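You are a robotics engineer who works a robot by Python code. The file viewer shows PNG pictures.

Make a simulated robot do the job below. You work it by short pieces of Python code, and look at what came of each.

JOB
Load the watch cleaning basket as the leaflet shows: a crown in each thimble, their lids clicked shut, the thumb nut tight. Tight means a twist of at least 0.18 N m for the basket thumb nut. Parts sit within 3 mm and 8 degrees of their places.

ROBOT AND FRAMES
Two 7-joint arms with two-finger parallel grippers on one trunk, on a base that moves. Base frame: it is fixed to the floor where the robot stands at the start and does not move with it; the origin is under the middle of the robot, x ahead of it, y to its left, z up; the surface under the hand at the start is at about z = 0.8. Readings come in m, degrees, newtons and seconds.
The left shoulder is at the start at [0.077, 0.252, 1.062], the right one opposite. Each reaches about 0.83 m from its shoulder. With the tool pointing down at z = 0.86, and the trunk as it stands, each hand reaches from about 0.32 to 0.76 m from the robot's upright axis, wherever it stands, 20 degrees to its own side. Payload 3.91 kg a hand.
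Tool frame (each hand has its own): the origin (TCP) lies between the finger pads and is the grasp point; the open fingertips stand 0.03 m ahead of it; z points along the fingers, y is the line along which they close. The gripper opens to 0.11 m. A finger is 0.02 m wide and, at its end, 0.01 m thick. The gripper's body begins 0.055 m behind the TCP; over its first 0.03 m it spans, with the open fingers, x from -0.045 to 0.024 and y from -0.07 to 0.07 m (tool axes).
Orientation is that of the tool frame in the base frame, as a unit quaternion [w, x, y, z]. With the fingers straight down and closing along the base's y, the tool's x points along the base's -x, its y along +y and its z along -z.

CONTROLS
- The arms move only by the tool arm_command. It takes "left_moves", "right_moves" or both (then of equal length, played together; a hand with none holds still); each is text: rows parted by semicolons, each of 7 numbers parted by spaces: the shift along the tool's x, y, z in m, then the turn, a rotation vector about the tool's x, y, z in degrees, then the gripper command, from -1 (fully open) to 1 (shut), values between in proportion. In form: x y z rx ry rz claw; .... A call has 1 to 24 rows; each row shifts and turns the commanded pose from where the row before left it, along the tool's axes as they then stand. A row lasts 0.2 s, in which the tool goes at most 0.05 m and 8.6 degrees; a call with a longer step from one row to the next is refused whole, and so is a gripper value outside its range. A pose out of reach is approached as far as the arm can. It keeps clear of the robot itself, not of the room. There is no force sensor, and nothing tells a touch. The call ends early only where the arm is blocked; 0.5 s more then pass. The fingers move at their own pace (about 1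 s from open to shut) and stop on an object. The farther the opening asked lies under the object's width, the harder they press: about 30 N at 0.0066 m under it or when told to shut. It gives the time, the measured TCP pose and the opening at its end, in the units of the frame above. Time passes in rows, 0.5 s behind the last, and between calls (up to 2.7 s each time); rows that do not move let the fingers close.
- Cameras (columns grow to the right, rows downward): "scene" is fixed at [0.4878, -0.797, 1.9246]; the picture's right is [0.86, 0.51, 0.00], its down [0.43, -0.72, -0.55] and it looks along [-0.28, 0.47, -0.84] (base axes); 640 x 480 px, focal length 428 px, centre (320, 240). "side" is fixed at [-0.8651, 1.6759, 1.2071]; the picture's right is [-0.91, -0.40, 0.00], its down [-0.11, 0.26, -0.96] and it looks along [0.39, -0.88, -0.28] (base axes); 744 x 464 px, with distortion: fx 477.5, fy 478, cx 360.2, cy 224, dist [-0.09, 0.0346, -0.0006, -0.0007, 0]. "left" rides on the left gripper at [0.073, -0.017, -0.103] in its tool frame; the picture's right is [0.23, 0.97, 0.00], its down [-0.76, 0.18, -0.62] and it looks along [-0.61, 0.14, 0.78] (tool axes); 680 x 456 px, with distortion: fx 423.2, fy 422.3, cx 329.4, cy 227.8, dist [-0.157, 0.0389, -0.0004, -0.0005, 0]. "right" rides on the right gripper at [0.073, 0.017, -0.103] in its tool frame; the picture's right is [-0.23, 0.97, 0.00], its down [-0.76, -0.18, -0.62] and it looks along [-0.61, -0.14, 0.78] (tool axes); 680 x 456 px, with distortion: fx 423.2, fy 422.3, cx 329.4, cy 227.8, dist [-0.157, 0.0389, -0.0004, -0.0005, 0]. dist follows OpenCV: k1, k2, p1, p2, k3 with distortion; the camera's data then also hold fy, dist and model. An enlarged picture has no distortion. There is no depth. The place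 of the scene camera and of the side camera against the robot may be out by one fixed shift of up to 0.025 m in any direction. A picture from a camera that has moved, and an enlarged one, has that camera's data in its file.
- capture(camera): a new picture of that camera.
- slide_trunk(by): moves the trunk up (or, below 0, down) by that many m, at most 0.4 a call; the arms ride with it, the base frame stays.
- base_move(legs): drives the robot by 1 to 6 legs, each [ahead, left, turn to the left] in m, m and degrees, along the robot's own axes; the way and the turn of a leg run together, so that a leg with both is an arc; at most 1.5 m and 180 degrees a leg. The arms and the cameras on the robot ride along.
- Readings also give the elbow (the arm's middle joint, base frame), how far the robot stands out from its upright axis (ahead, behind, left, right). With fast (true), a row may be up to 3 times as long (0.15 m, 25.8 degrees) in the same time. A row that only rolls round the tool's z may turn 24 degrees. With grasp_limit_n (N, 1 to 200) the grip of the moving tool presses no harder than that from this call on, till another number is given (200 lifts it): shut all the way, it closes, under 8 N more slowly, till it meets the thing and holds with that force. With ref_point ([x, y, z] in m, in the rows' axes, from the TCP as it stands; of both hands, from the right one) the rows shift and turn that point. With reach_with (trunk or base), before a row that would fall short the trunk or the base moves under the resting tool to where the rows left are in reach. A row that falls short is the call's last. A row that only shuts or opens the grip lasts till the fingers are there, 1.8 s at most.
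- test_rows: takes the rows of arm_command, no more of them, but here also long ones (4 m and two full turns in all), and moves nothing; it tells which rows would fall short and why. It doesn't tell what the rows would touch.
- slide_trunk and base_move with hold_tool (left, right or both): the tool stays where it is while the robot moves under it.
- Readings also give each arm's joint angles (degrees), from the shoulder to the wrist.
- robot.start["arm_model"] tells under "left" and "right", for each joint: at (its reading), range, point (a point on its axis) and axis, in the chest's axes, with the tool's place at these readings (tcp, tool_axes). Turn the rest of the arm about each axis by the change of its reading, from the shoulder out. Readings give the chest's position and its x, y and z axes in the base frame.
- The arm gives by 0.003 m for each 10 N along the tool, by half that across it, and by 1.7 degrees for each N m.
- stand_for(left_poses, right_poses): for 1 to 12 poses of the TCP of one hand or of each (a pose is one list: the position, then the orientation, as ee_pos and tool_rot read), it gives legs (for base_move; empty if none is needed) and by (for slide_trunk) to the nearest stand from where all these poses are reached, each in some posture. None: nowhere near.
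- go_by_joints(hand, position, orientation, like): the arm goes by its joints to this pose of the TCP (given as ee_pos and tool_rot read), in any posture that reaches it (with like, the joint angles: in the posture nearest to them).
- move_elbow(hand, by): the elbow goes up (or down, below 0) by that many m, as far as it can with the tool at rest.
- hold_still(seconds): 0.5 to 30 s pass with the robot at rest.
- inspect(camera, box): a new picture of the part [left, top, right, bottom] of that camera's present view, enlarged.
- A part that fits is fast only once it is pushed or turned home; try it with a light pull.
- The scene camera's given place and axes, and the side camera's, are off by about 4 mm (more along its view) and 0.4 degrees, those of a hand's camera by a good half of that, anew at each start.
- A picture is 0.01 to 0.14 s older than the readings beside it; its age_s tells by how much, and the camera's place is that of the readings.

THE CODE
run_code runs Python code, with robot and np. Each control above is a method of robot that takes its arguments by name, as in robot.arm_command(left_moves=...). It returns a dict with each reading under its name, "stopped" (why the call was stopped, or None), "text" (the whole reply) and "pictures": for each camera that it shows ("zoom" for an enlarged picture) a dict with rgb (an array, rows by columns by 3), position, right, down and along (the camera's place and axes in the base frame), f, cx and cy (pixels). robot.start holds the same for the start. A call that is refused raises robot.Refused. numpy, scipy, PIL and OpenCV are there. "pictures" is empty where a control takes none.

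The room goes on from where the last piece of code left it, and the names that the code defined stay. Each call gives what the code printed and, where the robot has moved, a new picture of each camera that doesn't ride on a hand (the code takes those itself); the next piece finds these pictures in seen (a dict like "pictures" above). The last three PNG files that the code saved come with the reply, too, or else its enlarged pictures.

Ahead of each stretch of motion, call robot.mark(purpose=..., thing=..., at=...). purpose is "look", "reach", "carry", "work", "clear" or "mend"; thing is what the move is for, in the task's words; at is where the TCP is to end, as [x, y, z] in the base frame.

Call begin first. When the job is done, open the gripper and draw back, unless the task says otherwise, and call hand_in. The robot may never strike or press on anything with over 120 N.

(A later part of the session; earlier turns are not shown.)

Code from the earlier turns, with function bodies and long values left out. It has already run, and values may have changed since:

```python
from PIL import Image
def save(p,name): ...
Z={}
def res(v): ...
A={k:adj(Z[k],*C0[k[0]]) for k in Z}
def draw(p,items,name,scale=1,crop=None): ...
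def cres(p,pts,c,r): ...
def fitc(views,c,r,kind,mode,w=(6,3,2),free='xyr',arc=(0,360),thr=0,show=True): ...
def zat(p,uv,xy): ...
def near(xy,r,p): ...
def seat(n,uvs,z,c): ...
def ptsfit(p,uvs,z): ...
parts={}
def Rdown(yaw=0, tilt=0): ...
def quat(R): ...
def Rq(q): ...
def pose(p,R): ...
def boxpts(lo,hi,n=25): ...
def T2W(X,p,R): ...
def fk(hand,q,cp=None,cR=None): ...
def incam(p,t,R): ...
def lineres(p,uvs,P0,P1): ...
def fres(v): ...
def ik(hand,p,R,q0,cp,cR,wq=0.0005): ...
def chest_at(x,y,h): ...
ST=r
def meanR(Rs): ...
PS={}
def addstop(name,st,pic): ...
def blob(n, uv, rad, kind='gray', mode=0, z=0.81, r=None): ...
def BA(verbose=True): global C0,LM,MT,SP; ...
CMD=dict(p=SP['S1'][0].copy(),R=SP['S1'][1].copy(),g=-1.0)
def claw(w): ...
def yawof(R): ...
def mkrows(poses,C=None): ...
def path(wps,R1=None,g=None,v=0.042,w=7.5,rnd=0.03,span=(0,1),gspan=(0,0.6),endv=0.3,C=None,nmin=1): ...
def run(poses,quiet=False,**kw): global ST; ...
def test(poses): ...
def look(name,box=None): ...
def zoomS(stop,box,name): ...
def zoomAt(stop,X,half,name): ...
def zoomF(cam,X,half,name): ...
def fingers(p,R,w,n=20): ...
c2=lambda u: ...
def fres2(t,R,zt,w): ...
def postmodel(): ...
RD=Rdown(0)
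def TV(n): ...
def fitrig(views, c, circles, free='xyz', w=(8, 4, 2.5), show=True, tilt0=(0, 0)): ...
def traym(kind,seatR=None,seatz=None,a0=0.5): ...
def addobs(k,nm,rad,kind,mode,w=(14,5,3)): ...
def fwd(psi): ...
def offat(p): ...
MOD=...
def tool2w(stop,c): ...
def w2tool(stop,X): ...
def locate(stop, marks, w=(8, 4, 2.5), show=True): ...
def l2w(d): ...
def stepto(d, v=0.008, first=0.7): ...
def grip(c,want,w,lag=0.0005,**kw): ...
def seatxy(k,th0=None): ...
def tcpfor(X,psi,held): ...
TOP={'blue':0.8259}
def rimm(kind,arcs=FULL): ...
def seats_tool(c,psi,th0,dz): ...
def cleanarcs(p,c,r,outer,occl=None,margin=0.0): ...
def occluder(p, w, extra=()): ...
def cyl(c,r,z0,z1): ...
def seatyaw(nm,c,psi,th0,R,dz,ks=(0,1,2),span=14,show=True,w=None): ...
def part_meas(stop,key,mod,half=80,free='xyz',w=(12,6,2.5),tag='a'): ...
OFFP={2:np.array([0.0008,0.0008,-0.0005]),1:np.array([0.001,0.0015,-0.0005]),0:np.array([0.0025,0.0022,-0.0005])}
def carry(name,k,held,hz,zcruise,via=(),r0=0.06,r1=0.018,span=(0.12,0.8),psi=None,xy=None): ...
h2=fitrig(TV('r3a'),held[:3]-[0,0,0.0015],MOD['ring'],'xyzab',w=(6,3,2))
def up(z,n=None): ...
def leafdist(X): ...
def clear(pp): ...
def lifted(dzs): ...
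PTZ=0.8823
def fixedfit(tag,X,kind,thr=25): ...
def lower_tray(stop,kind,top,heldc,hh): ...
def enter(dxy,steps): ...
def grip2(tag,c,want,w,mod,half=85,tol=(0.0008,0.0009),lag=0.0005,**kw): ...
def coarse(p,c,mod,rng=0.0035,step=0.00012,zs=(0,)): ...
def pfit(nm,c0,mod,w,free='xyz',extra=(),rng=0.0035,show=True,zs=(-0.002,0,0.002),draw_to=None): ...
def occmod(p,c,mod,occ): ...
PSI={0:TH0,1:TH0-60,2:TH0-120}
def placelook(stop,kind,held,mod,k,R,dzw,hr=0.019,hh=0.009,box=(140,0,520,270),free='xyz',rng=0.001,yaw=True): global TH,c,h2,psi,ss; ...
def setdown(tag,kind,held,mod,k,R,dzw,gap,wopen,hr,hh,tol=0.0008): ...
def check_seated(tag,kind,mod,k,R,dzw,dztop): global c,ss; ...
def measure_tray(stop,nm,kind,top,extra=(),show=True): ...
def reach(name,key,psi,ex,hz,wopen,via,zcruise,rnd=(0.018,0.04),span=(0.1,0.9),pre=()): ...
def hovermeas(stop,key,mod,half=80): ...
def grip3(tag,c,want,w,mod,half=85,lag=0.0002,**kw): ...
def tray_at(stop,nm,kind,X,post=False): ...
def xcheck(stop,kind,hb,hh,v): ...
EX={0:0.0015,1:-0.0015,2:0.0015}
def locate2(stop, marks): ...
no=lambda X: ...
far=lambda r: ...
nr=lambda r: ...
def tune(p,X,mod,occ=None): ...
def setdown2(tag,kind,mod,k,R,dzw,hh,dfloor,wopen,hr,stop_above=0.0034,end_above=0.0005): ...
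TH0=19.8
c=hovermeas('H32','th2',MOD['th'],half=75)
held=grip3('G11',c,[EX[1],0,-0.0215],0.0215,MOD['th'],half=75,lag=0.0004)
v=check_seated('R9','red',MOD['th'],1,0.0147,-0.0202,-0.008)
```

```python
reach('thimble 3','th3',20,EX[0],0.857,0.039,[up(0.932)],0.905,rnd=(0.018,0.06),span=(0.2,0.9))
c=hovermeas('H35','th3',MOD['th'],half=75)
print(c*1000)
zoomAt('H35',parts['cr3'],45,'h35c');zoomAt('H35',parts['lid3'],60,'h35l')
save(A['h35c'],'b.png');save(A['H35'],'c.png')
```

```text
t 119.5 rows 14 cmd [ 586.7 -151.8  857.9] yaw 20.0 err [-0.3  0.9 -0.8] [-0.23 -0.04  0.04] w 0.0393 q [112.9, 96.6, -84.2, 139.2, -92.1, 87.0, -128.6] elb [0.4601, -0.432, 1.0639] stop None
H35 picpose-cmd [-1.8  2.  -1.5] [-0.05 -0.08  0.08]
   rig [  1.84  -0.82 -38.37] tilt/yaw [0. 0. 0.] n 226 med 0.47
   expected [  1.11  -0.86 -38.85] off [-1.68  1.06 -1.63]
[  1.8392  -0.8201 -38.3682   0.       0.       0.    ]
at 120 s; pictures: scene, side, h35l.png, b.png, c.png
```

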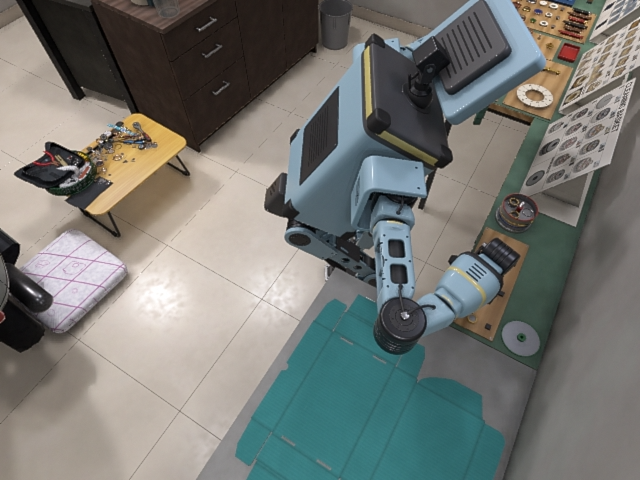

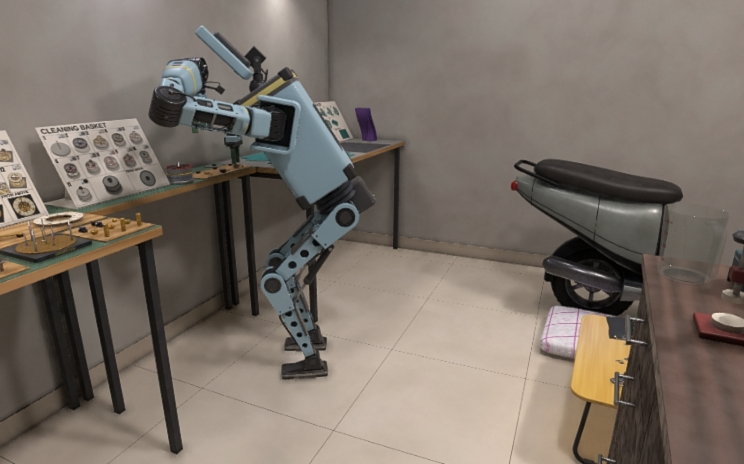

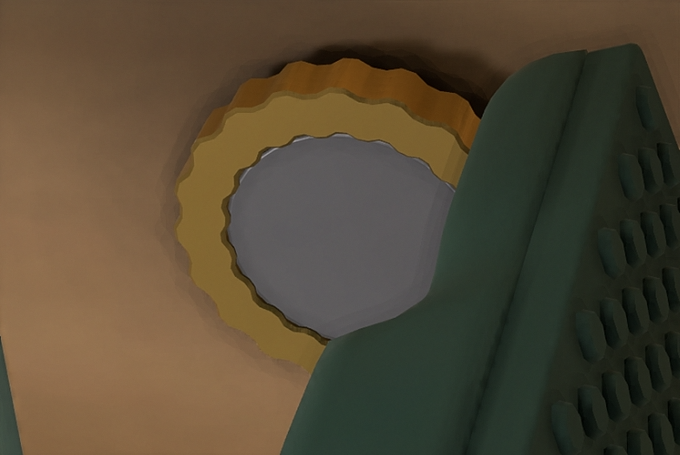

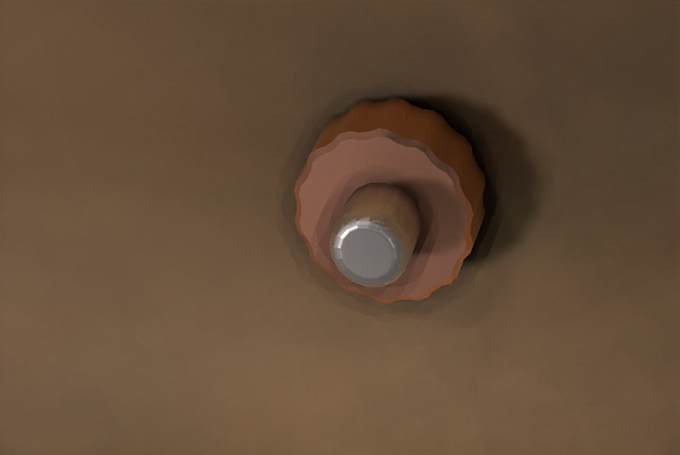

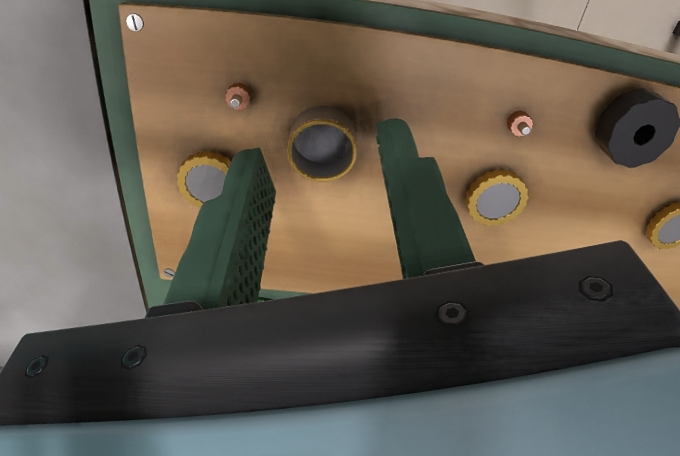

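```python
zoomAt('H35',parts['cr2'],45,'h35c2');zoomAt('H35',parts['lid2'],60,'h35l2');zoomAt('H35',parts['nut'],70,'h35n')
held=grip3('G12',c,[EX[0],0,-0.0215],0.0215,MOD['th'],half=75,lag=0.0004)
print(held*1000)
```

```text
t 121.3 rows 5 cmd [ 587.3 -152.4  840.6] yaw 20.0 err [-1.4  1.5  0.4] [-0.32 -0.17 -0.08] w 0.0251 q [110.8, 96.3, -85.8, 138.9, -94.7, 84.5, -128.4] elb [0.4635, -0.433, 1.0628] stop None
G12 picpose-cmd [-2.1  1.2 -0.6] [-0.11 -0.05 -0.02]
   rig [  1.5    0.08 -22.26] tilt/yaw [0. 0. 0.] n 171 med 0.50
[  1.4972   0.0829 -22.2632   0.       0.       0.    ]
at 121 s; pictures: scene, side, G12.png, g12a.png, b.png
```

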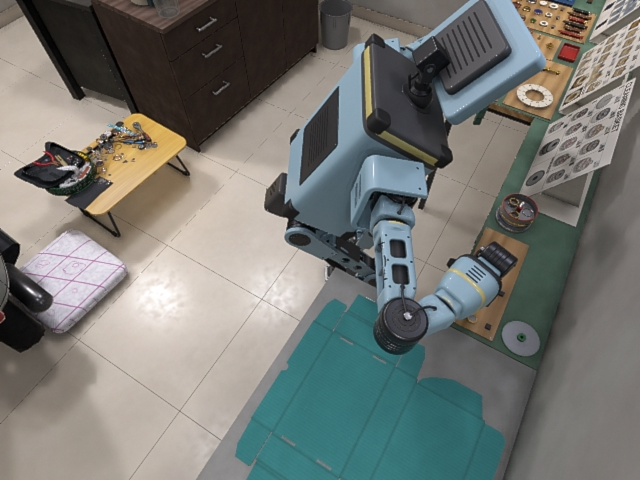

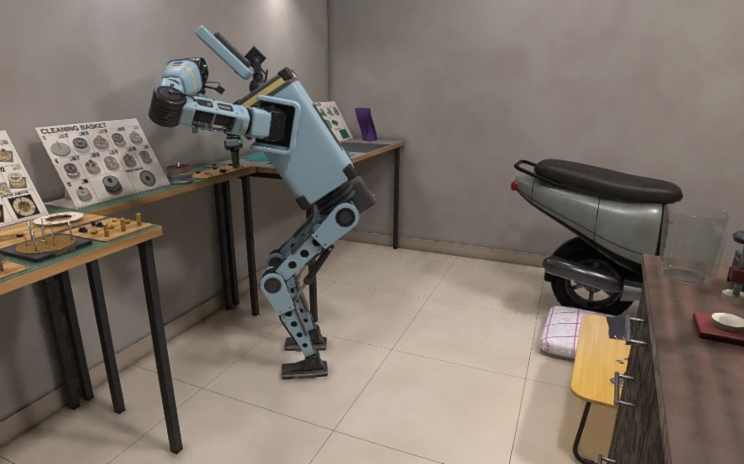

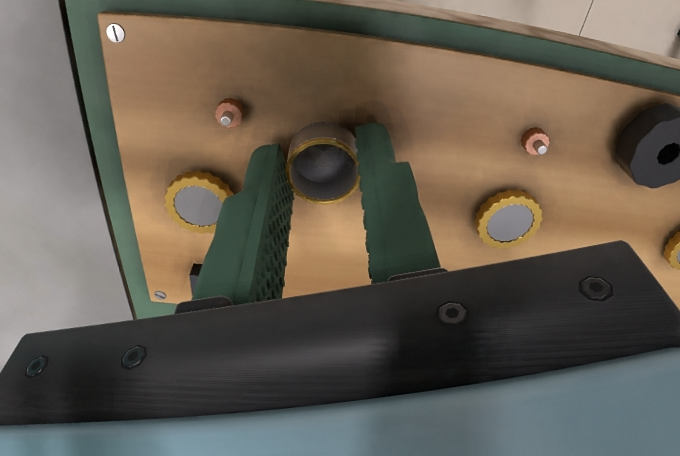

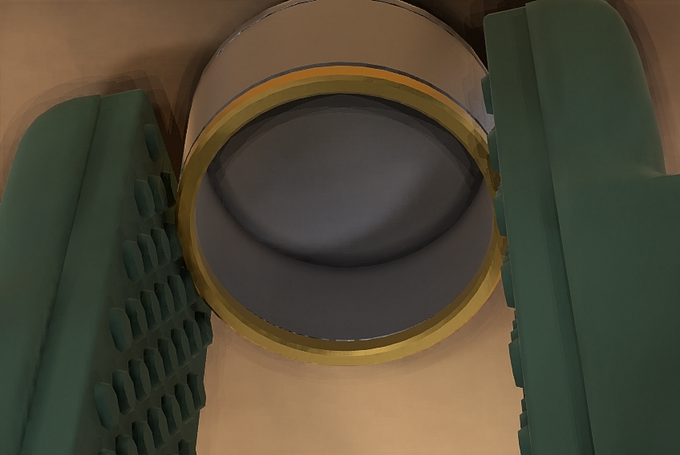

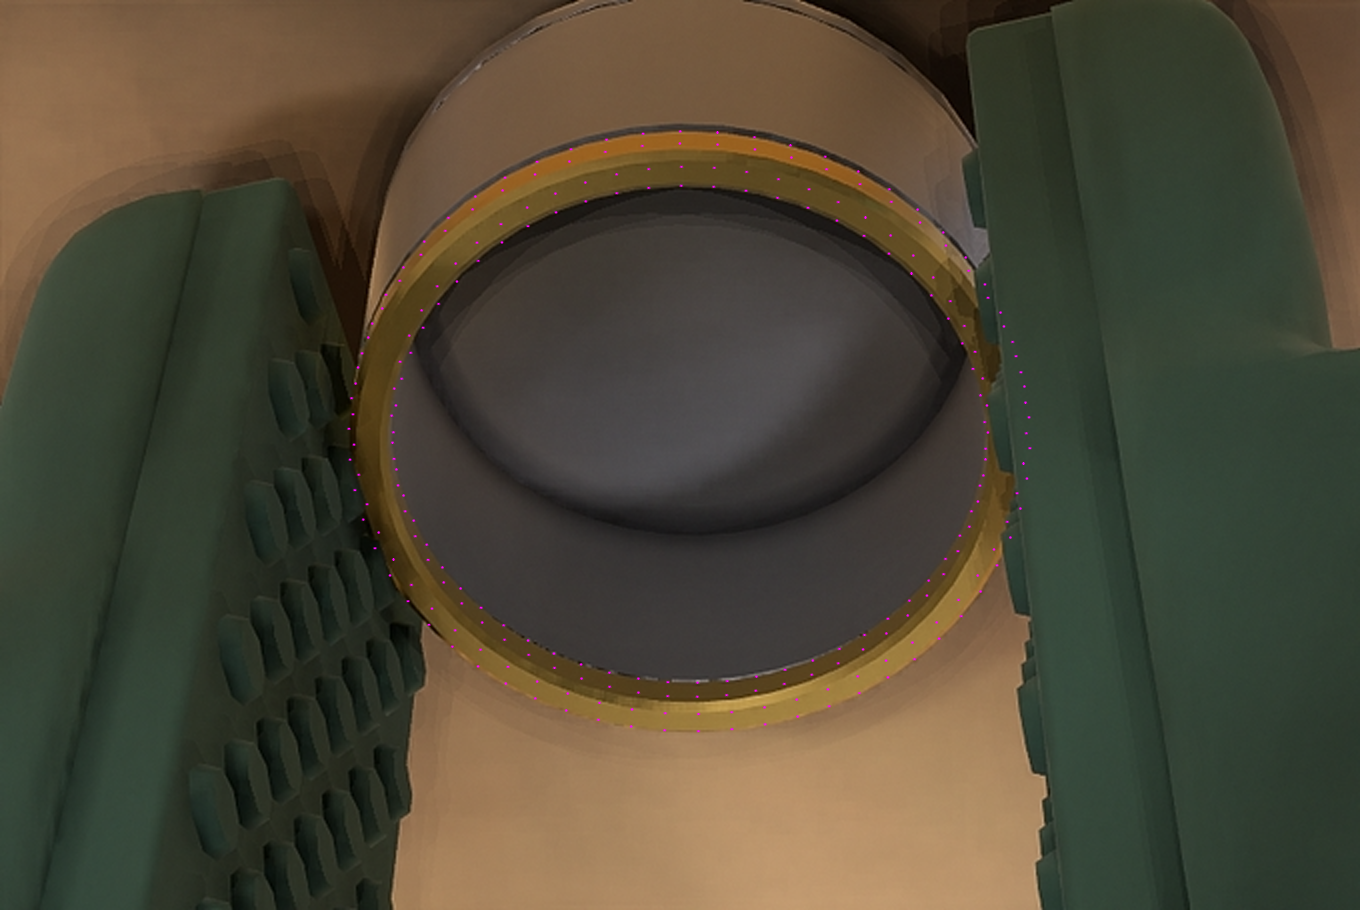

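```python
carry('thimble 3',0,held,0.9035,0.936,r0=0.07,r1=0.012)
OFFP[0]=placelook('H36','red',held,MOD['th'],0,0.0147,-0.0202,hr=0.0135,hh=0.015)
print(OFFP[0]*1000,h2*1000,TH)
```

```text
t 124.5 rows 14 cmd [631.3 204.8 904.6] yaw 20.2 err [ 2.9  1.2 -0.2] [-0.21 -0.15 -0.28] w 0.0251 q [122.2, 27.8, -85.1, 95.7, -89.5, 95.1, -103.4] elb [0.641, -0.1004, 1.0667] stop None
H36 picpose-cmd [ 0.5  1.9 -2.5] [-0.04  0.05 -0.2 ]
   rig [-28.03  -1.53 -39.69] tilt/yaw [0. 0. 0.] n 77 med 0.25
   tray in world by readings [607.22 195.26 863.57]
   rig [  1.73  -0.   -22.61] tilt/yaw [0. 0. 0.] n 177 med 0.27
h36a seat yaw 19.05 score 3.3 median 2.6
seat-held [ -0.7629  -1.7338 -37.287 ]
[ 1.4839  2.1517 -0.9281] [  1.7292  -0.0022 -22.6052   0.       0.       0.    ] 19.05
at 124 s; pictures: scene, side, h36a.png, h36b.png, a.png
```

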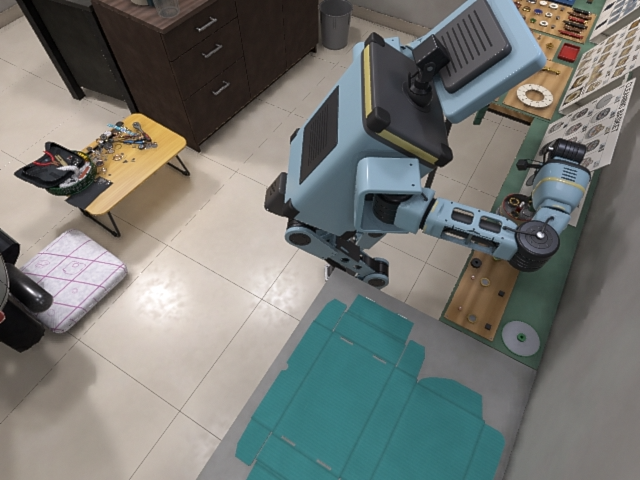

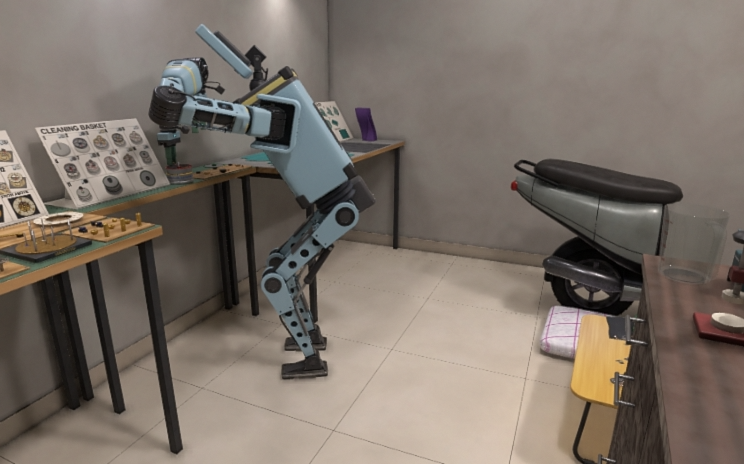

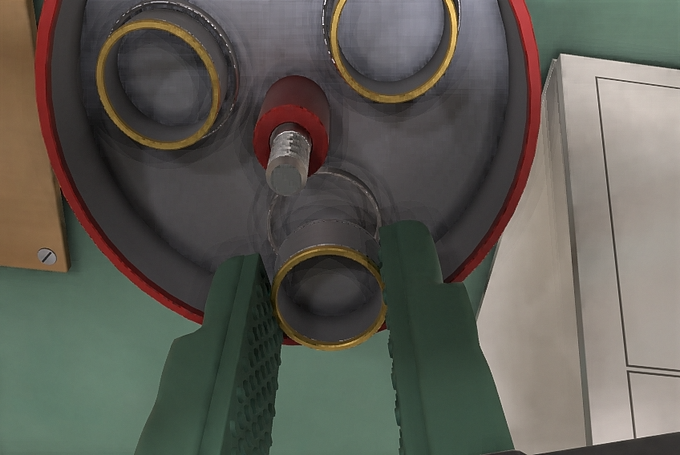

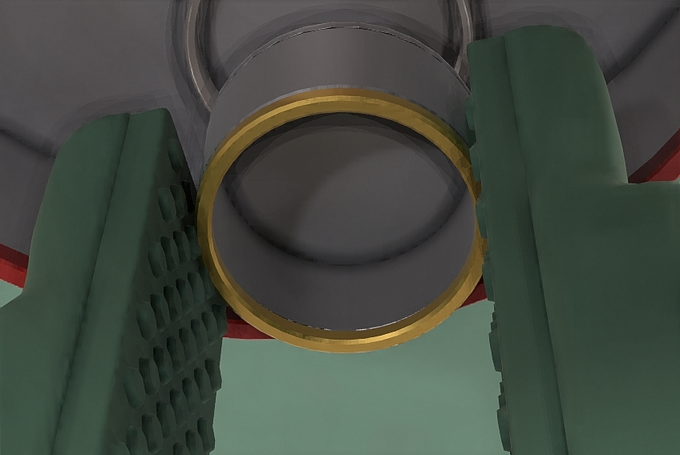

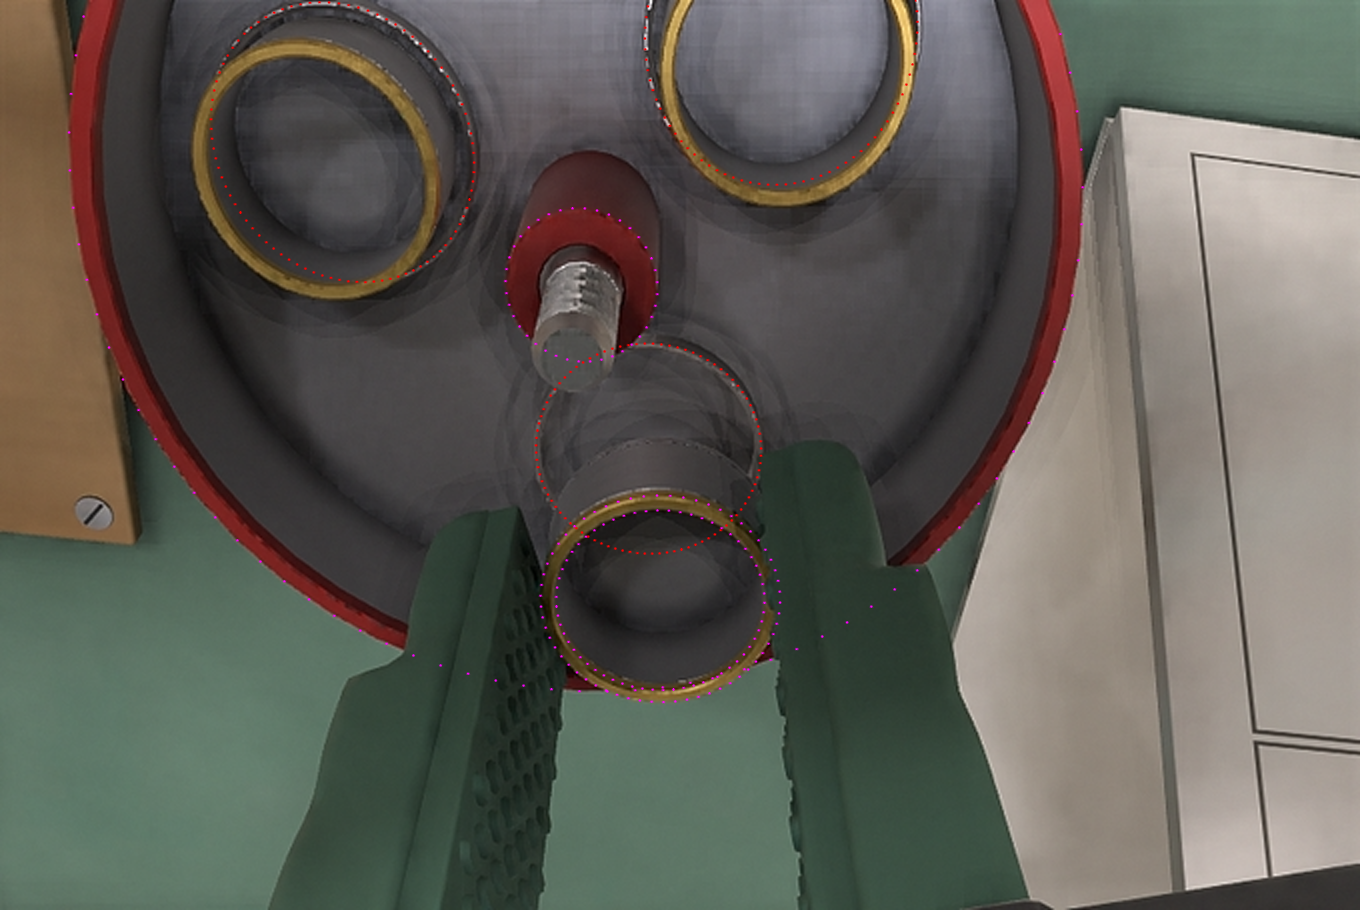

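```python
setdown2('H37','red',MOD['th'],0,0.0147,-0.0202,0.0149,-0.0229,0.0305,0.0135)
v=check_seated('R10','red',MOD['th'],0,0.0147,-0.0202,-0.008)
print(v*1000,c*1000)
```

```text
move [ -0.7629  -1.7338 -21.687 ]
t 126.1 rows 4 cmd [631.2 202.9 882.9] yaw 20.2 err [-0.2  1.6  0.1] [-0.32 -0.17 -0.28] w 0.0251 q [121.8, 28.5, -87.2, 97.0, -90.2, 92.7, -102.8] elb [0.6377, -0.1025, 1.0611] stop None
H37 picpose-cmd [-2.   0.3 -1.1] [-0.17 -0.03 -0.26]
   rig [-24.97   0.27 -18.59] tilt/yaw [0. 0. 0.] n 102 med 0.22
   tray in world by readings [606.55 195.52 863.81]
   rig [  1.52   0.03 -22.02] tilt/yaw [0. 0. 0.] n 145 med 0.47
seat-held [  2.5135   0.0419 -16.7687]
   left [ 2.5135  0.0419 -4.0687]
t 127.4 rows 4 cmd [632.9 203.6 878.9] yaw 20.2 err [-0.9  0.5  0.9] [-0.25  0.07 -0.16] w 0.0301 q [121.4, 28.5, -87.4, 96.7, -90.6, 92.4, -103.2] elb [0.64, -0.1014, 1.0557] stop None
R10 picpose-cmd [-1.2 -0.1 -0.4] [-0.14  0.09 -0.12]
   rig [-26.59   0.99 -14.34] tilt/yaw [0. 0. 0.] n 103 med 0.25
   tray in world by readings [606.53 195.54 864.85]
   rig [  1.49   0.11 -22.34] tilt/yaw [0. 0. 0.] n 196 med 0.86
part-seat [-0.9271 -0.6798  0.    ]
[  1.4872   0.1126 -22.3443   0.       0.       0.    ] [-26.585    0.9949 -14.3443   0.       0.       0.    ]
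at 127 s; pictures: scene, side, r10a.png, r10b.png, a.png
```

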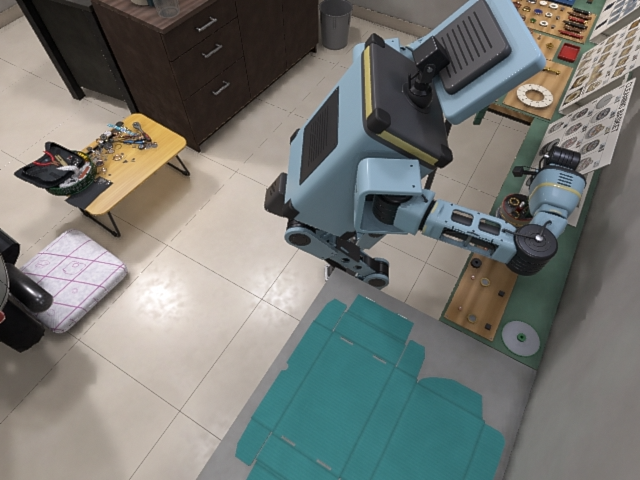

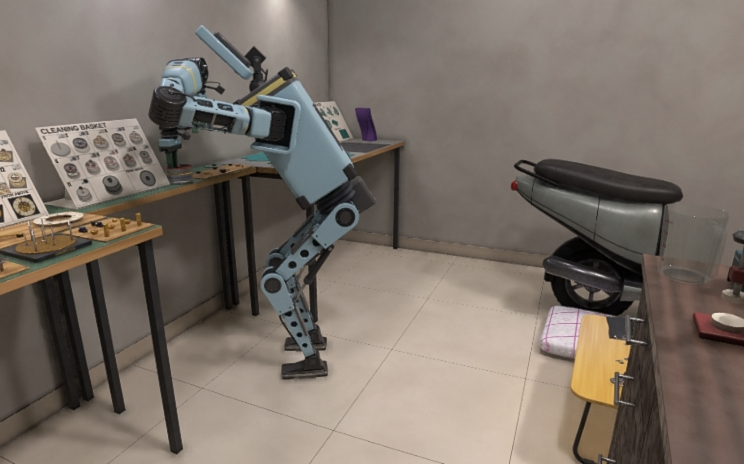

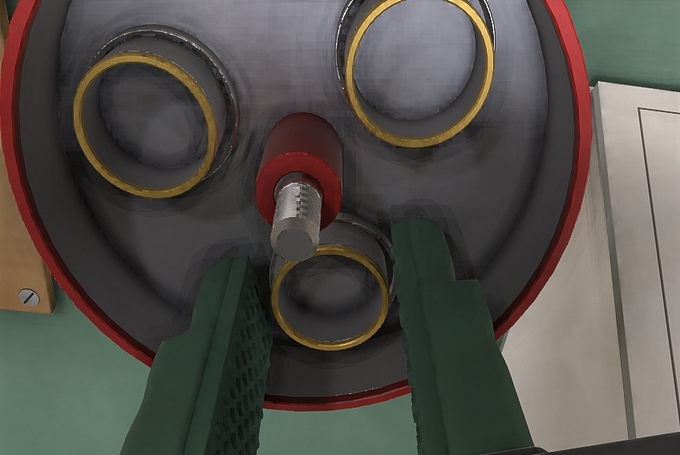

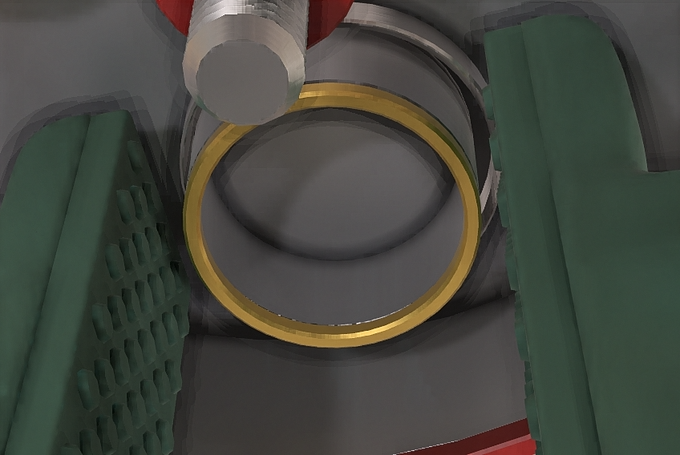

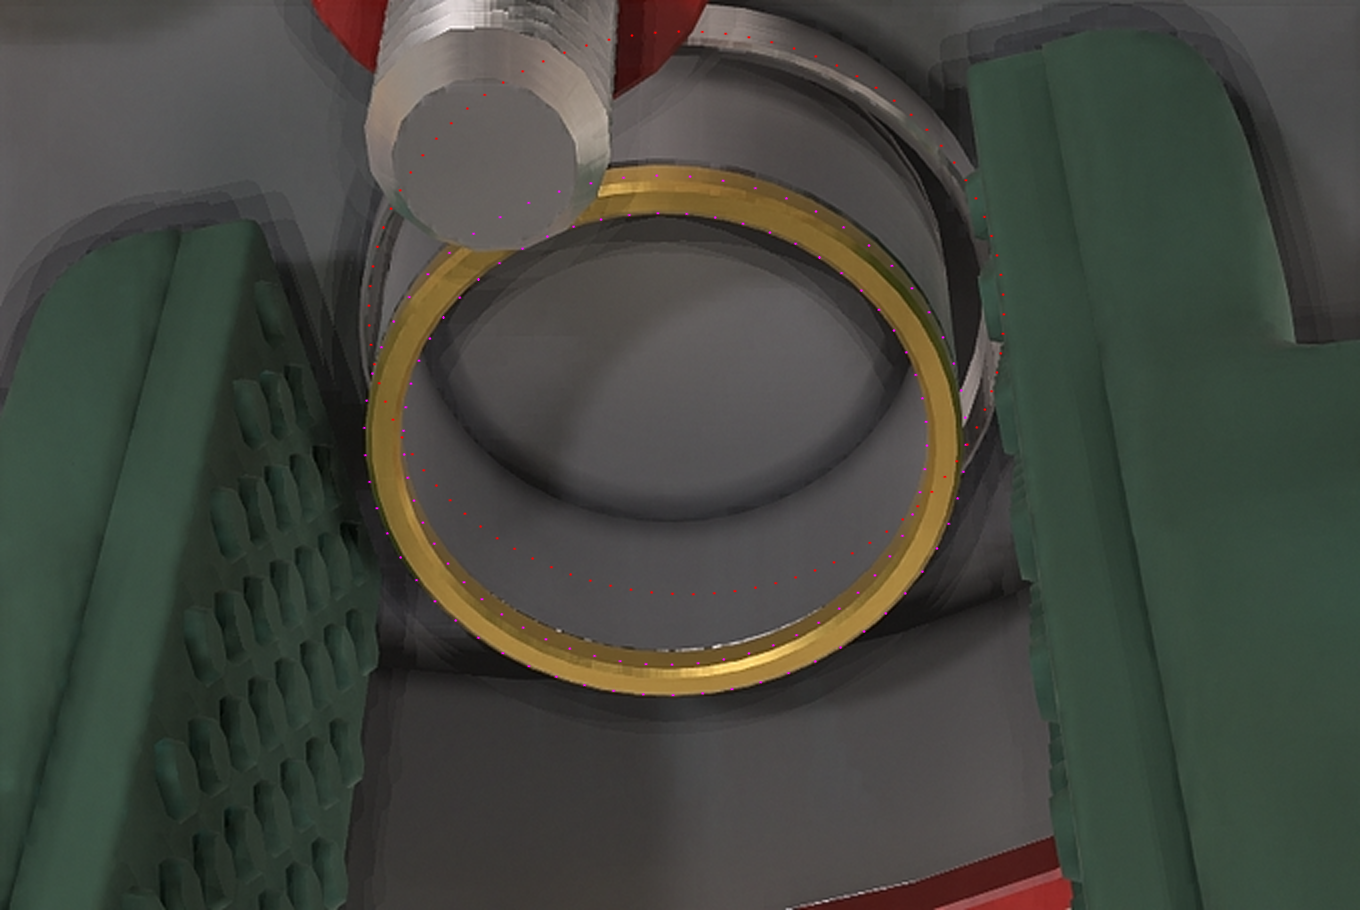

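```python
w=ST['right_width'];psi=yawof(CMD['R'])
S3=seats_tool(c,psi,TH0,-0.008)
for k in range(3):
    nm='r10k%d'%k;zoomAt('R10',tool2w('R10',S3[k]),70,nm)
    ex=[cyl(c,.005,c[2],c[2]+PTZ-TOP['red'])]
    v1=pfit(nm,S3[k],MOD['th'],w,'xyz',ex,rng=0.0025)
    v2=pfit(nm,v1,MOD['th'],w,'xyzab',ex,rng=0)
    print(k,'part-seat',(v1[:3]-S3[k])*1000)
save(A['r10k1'],'a.png');save(A['r10k2'],'b.png');save(A['r10k0'],'c.png')
```

```text
rig [  1.44   0.16 -22.27] tilt/yaw [0. 0. 0.] n 165 med 0.48
   rig [  1.36   0.18 -22.1 ] tilt/yaw [0.12 0.26 0.  ] n 175 med 0.50
0 part-seat [-0.9702 -0.6303  0.0747]
   rig [-40.08  26.03 -22.13] tilt/yaw [0. 0. 0.] n 166 med 0.48
   rig [-40.07  26.07 -22.4 ] tilt/yaw [-0.26 -1.11  0.  ] n 172 med 0.31
1 part-seat [ 0.8282 -0.1802  0.2129]
   rig [-41.52 -24.41 -22.73] tilt/yaw [0. 0. 0.] n 218 med 0.47
   rig [-41.53 -24.38 -22.65] tilt/yaw [0.11 0.2  0.  ] n 211 med 0.27
2 part-seat [-0.2593 -0.3943 -0.3831]
at 127 s; pictures: a.png, b.png, c.png
```

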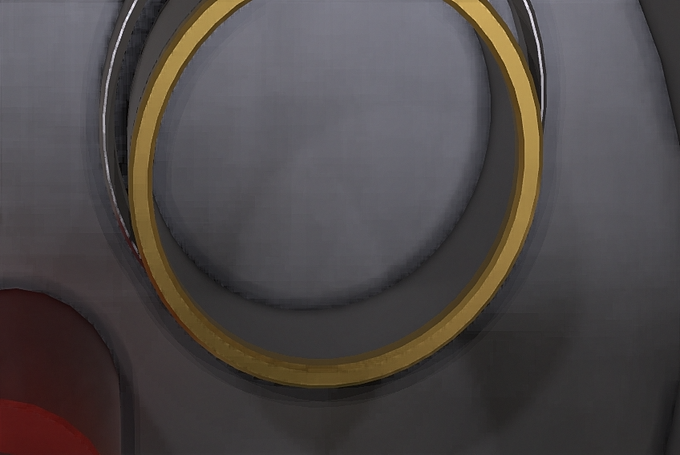

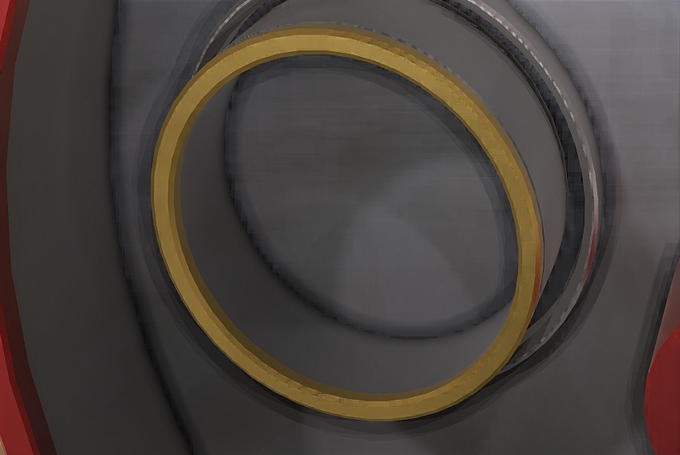

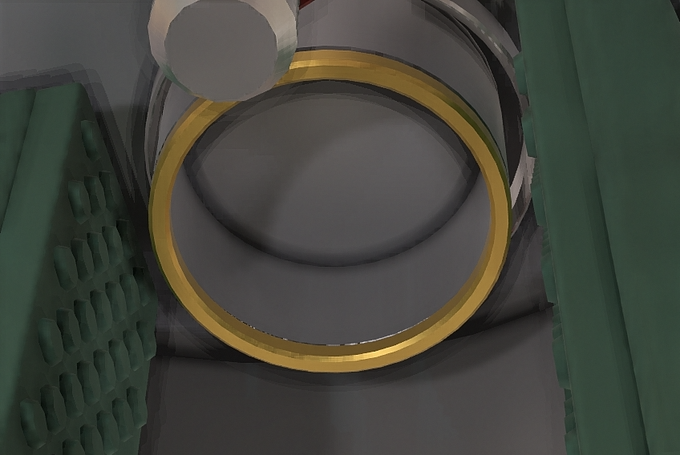

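```python
THOFF={}
p=TV('h36b');w=0.026
def boxedges(x0,x1,y0,y1,z0,z1,n=25):
    out=[];t=np.linspace(0,1,n)[:,None]
    C_=[np.array([x,y,z]) for x in(x0,x1) for y in(y0,y1) for z in(z0,z1)]
    for i in range(8):
        for j in range(i+1,8):
            if np.sum(C_[i]!=C_[j])==1: out.append(C_[i]*(1-t)+C_[j]*t)
    return np.vstack(out)
draw(p,[boxedges(-.01,.01,w/2,w/2+.01,-.03,-.01),boxedges(-.01,.01,-w/2-.01,-w/2,-.03,-.01)],'a',2)
zz=robot.inspect(camera='left',box=[100,60,560,368])['pictures']['zoom'];save(zz,'b.png')
zoomF('side',np.array([0.357,0.327,1.06]),40,'dl');save(A['dl'],'c.png')
```

```text
at 127 s; pictures: b.png, dl.png, c.png
```

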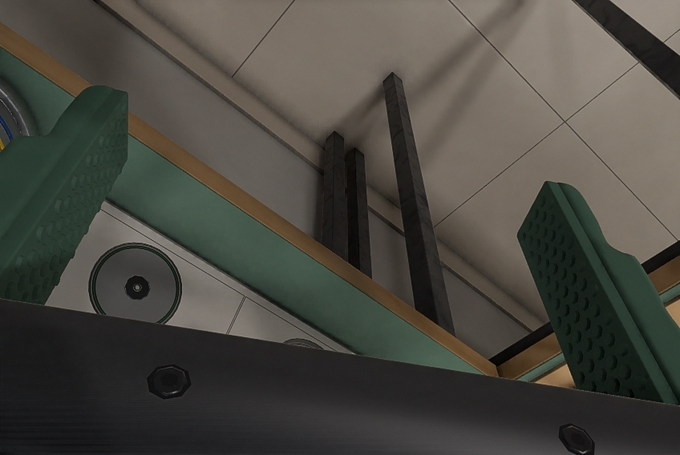

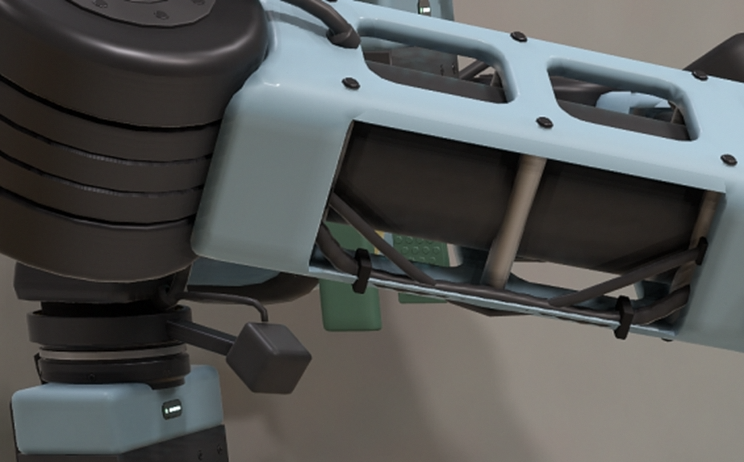

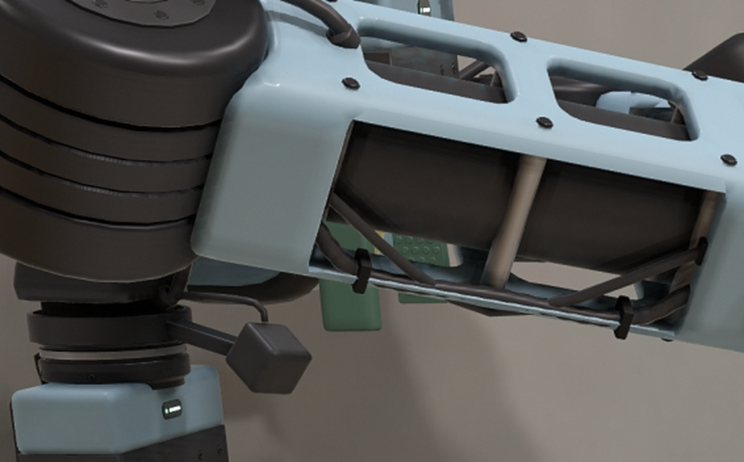

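View /tmp/a.png

```text
The path /tmp/a.png does not exist. Please provide a valid path.
```

```python
import os;print(os.getcwd());print([f for f in os.listdir('.') if f.endswith('png')][:400])
draw(p,[boxedges(-.01,.01,w/2,w/2+.01,-.03,-.01),boxedges(-.01,.01,-w/2-.01,-w/2,-.03,-.01)],'a',2)
```

```text
/workdir/runs/start0
['h33a.png', 'k1.png', 's10.png', 'l1.png', 's3.png', 'h3a.png', 'h21b.png', 'r3.png', 'g1a.png', 'H36.png', 'sh14.png', 's5.png', 'H6.png', 'dr1.png', 'G11.png', 'dd.png', 'H25.png', 'r5b.png', 'H5.png', 'r3a.png', 'r1a.png', 'k3.png', 'dh2.png', 'H3.png', 'G6g.png', 'r1.png', 'H15.png', 'dh15.png', 'r9b.png', 'h2b.png', 'h5a.png', 'h29t.png', 'h35a.png', 'g3.png', 'h20a.png', 'R8.png', 'h34a.png', 'h36a.png', 'h24a.png', 'H14.png', 'R2.png', 'r9a.png', 'h24b.png', 'h25a.png', 'G9.png', 'dr3.png', 'G12.png', 'h35c2.png', 'r10k0.png', 'G7.png', 's7.png', 'h1a.png', 'd4.png', 'g9a.png', 'h34b.png', 'r10k1.png', 's6.png', 'r1c.png', 'h20b.png', 'h2a.png', 'H2.png', 'h32a.png', 'h2c.png', 'l2.png', 'H37.png', 'sh13.png', 'r10a.png', 'g12a.png', 'h32n.png', 'R7.png', 'R9.png', 'H8.png', 'h17a.png', 'a.png', 'l3.png', 'd5.png', 'H35.png', 'h30b.png', 'dr2.png', 's4.png', 'd7.png', 'sh26.png', 'H23.png', 'h3b.png', 'h10a.png', 'dh13.png', 'h7a.png', 'h5c.png', 'h16a.png', 'r10b.png', 'h11a.png', 'H1.png', 'g2a.png', 'h37b.png', 'G10.png', 'dh5.png', 'r10k2.png', 'H18.png', 'h27a.png', 'g6ga.png', 'G6.png', 'h1d.png', 'db.png', 'h19a.png', 'H11.png', 'c.png', 'd3.png', 'g8a.png', 'h30a.png', 'd2.png', 'h21a.png', 'f2.png', 'H13.png', 'h18b.png', 'dh16.png', 'H24.png', 'h35n.png', 'h14b.png', 'h10c.png', 'sh3.png', 'h35c.png', 'h23a.png', 'g7a.png', 'h28a.png', 'g6a.png', 'h1b.png', 's8.png', 'R3.png', 'R6.png', 's2.png', 'h10b.png', 'H27.png', 'g11a.png',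 'h31a.png', 'H9.png', 'h1c.png', 's1.png', 'h29s.png', 'H7.png', 'r6b.png', 'h4a.png', 'H20.png', 'r1b.png', 'h33b.png', 'h26c.png', 'H4.png', 'H31.png', 'h5b.png', 'H22.png', 'G3.png', 'h22a.png', 'dh14.png', 'sh27.png', 'H32.png', 'dh1.png', 'H19.png', 'h36b.png', 'sp.png', 'R5.png', 'H34.png', 'h8a.png', 'G2.png', 'h26a.png', 'g10a.png', 'R4.png', 'h23b.png', 'd8.png', 'H21.png', 'g4a.png', 'h9a.png', 'H10.png', 'H26.png', 'h32c.png', 'sr1.png', 's9.png', 'r6a.png', 'h31b.png', 'G4.png', 'dh4.png', 'h22l.png', 'H30.png', 'H12.png', 'r4.png', 'H17.png', 'h37a.png', 'G1.png', 'r7a.png', 'r4a.png', 'h10s.png', 'h12a.png', 'r7b.png', 'h29a.png', 'r5a.png', 'h35l2.png', 'h14a.png', 'H33.png', 'd6.png', 'h13a.png', 'H16.png', 'G8.png', 'dl.png', 'r2.png', 'h6a.png', 'h16b.png', 'g2.png', 'f1.png', 'dh3.png', 'R10.png', 'd1.png', 'dh28.png', 'g1.png', 'g3a.png', 'h17b.png', 'dp.png', 'h15a.png', 'dh26.png', 'R1.png', 'h35l.png', 'k2.png', 'r8a.png', 'r2a.png', 'H29.png', 'H28.png', 'sh2.png', 'h18a.png', 'g5a.png', 'sb.png', 'dh27.png', 'G5.png', 'b.png', 'r8b.png', 'h13c.png', 'dh29.png']
at 127 s; pictures: a.png
```

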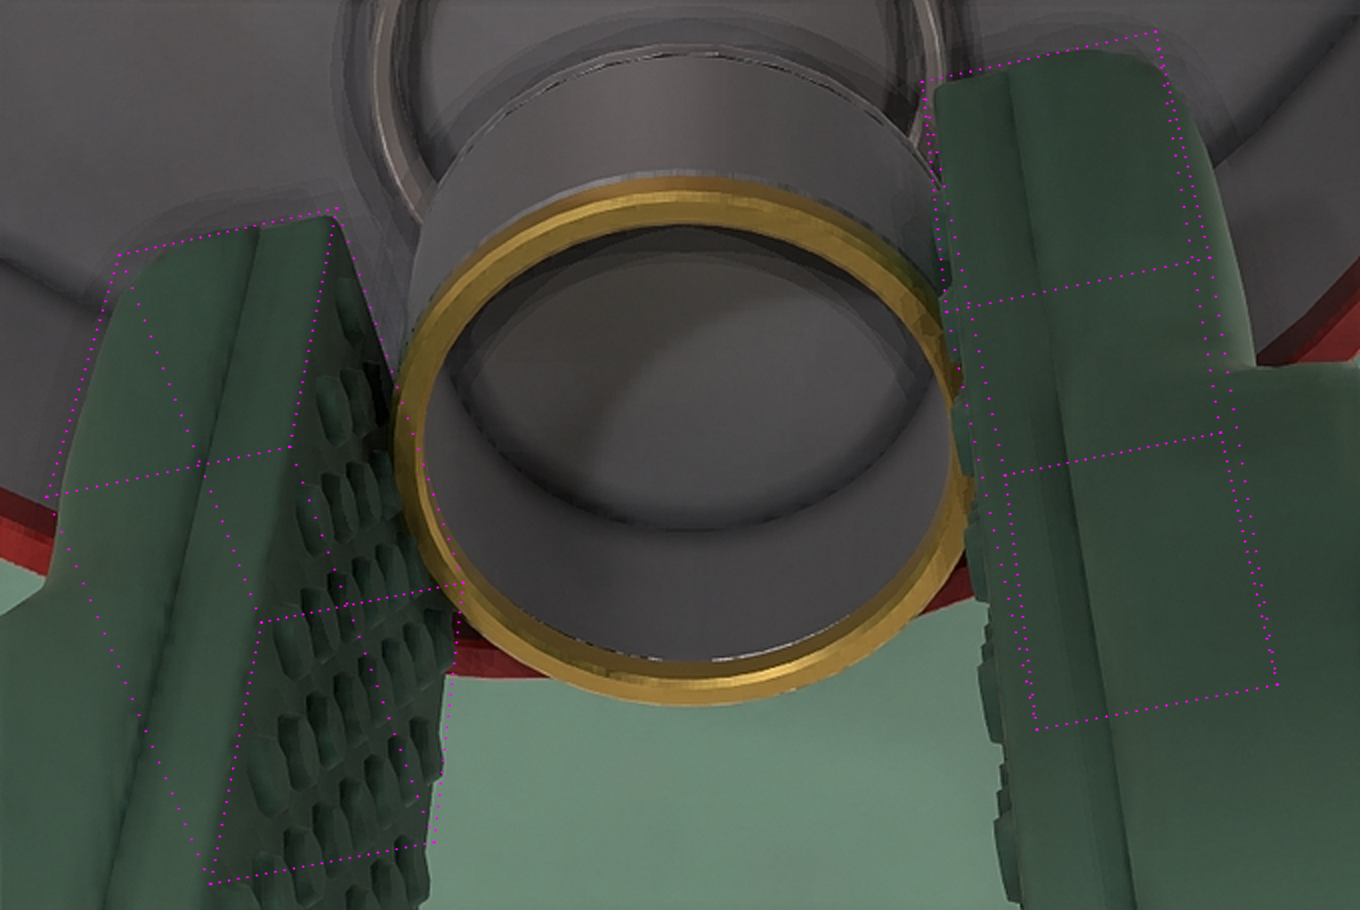

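```python
ims=[]
for n in ['d1','d2','d3','d4','l1','l2','l3','r1','r2','r3','r4','d5']:
    im=Image.open(n+'.png').convert('RGB').resize((340,228));ims.append(im)
M=Image.new('RGB',(1360,684))
for i,im in enumerate(ims): M.paste(im,((i%4)*340,(i//4)*228))
M.save('a.png')
```

```text
at 127 s; pictures: a.png
```

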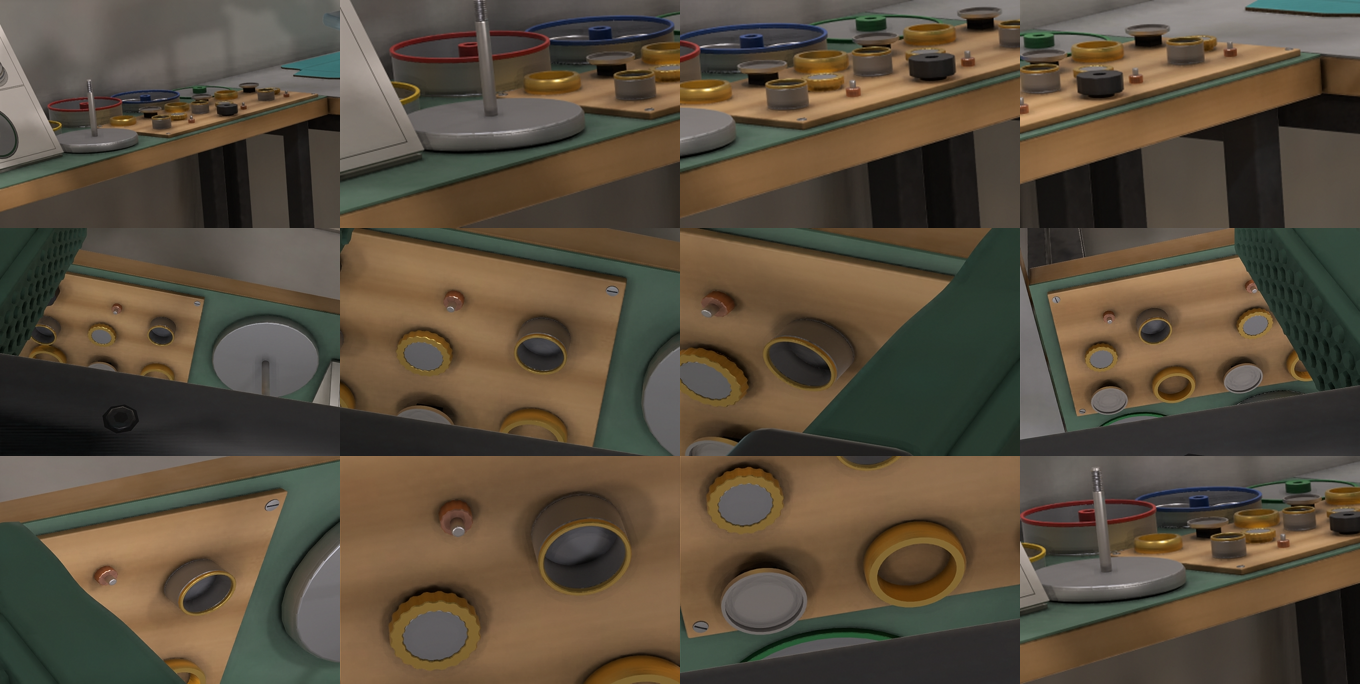

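```python
z1=robot.inspect(camera='side',box=[35,115,175,205])['pictures']['zoom'];save(z1,'a.png')
z2=robot.inspect(camera='side',box=[85,150,145,188])['pictures']['zoom'];save(z2,'b.png')
zoomF('side',parts['lid1']-[0.015,0,0.003],16,'dl');save(A['dl'],'c.png')
```

```text
at 127 s; pictures: b.png, dl.png, c.png
```

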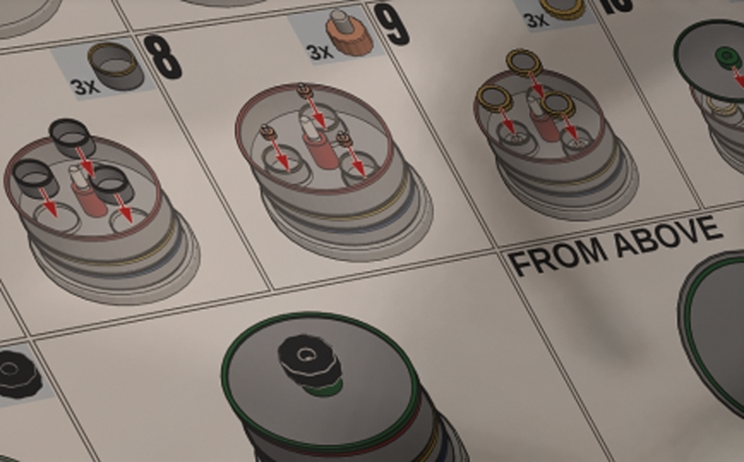

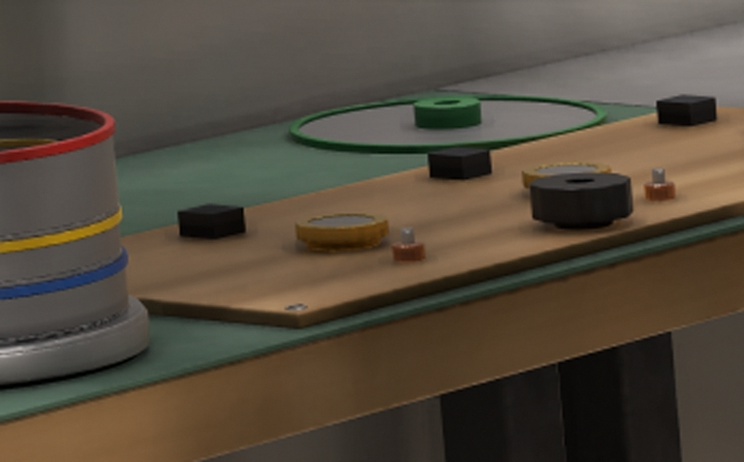

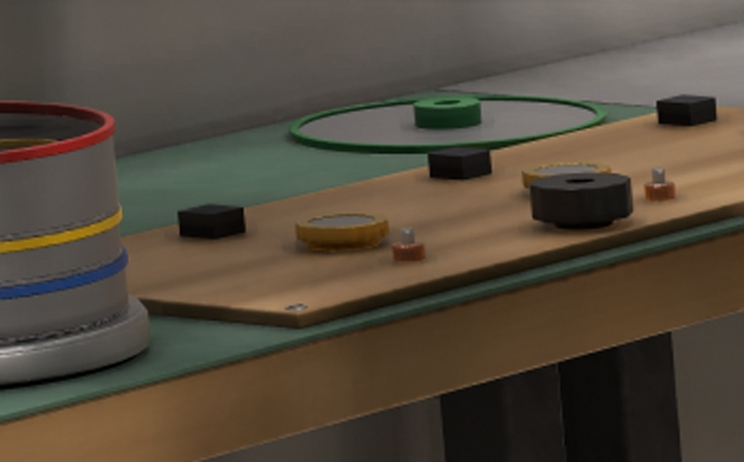

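```python
def ray(p,uv):
    d=np.array(p['along'])+np.array(p['right'])*(uv[0]-p['cx'])/p['f']+np.array(p['down'])*(uv[1]-p['cy'])/p['f'];return np.array(p['position']),d
def onz(p,uv,z):
    o,d=ray(p,uv);return o+d*(z-o[2])/d[2]
M=Image.new('RGB',(1360,912))
for i,n in enumerate(['h35c','h35c2','h32c','h10c']): M.paste(Image.fromarray(np.asarray(Z[n]['rgb']).astype(np.uint8)),((i%2)*680,(i//2)*456))
M.save('a.png')
M=Image.new('RGB',(1360,912))
for i,n in enumerate(['h35l','h35l2','h22l','h35n']): M.paste(Image.fromarray(np.asarray(Z[n]['rgb']).astype(np.uint8)),((i%2)*680,(i//2)*456))
M.save('b.png')
for n in ['h35c','h35c2','h32c','h10c','h35l','h35l2','h22l','h35n','h32n']: print(n,Z[n]['f'],PS[n])
```

```text
h35c 2943.3 H35
h35c2 2787.8 H35
h32c 2315.5 H32
h10c 1726.1 H10
h35l 2276.4 H35
h35l2 2195.5 H35
h22l 1853.3 H22
h35n 1603.3 H35
h32n 1458.7 H32
at 127 s; pictures: a.png, b.png
```

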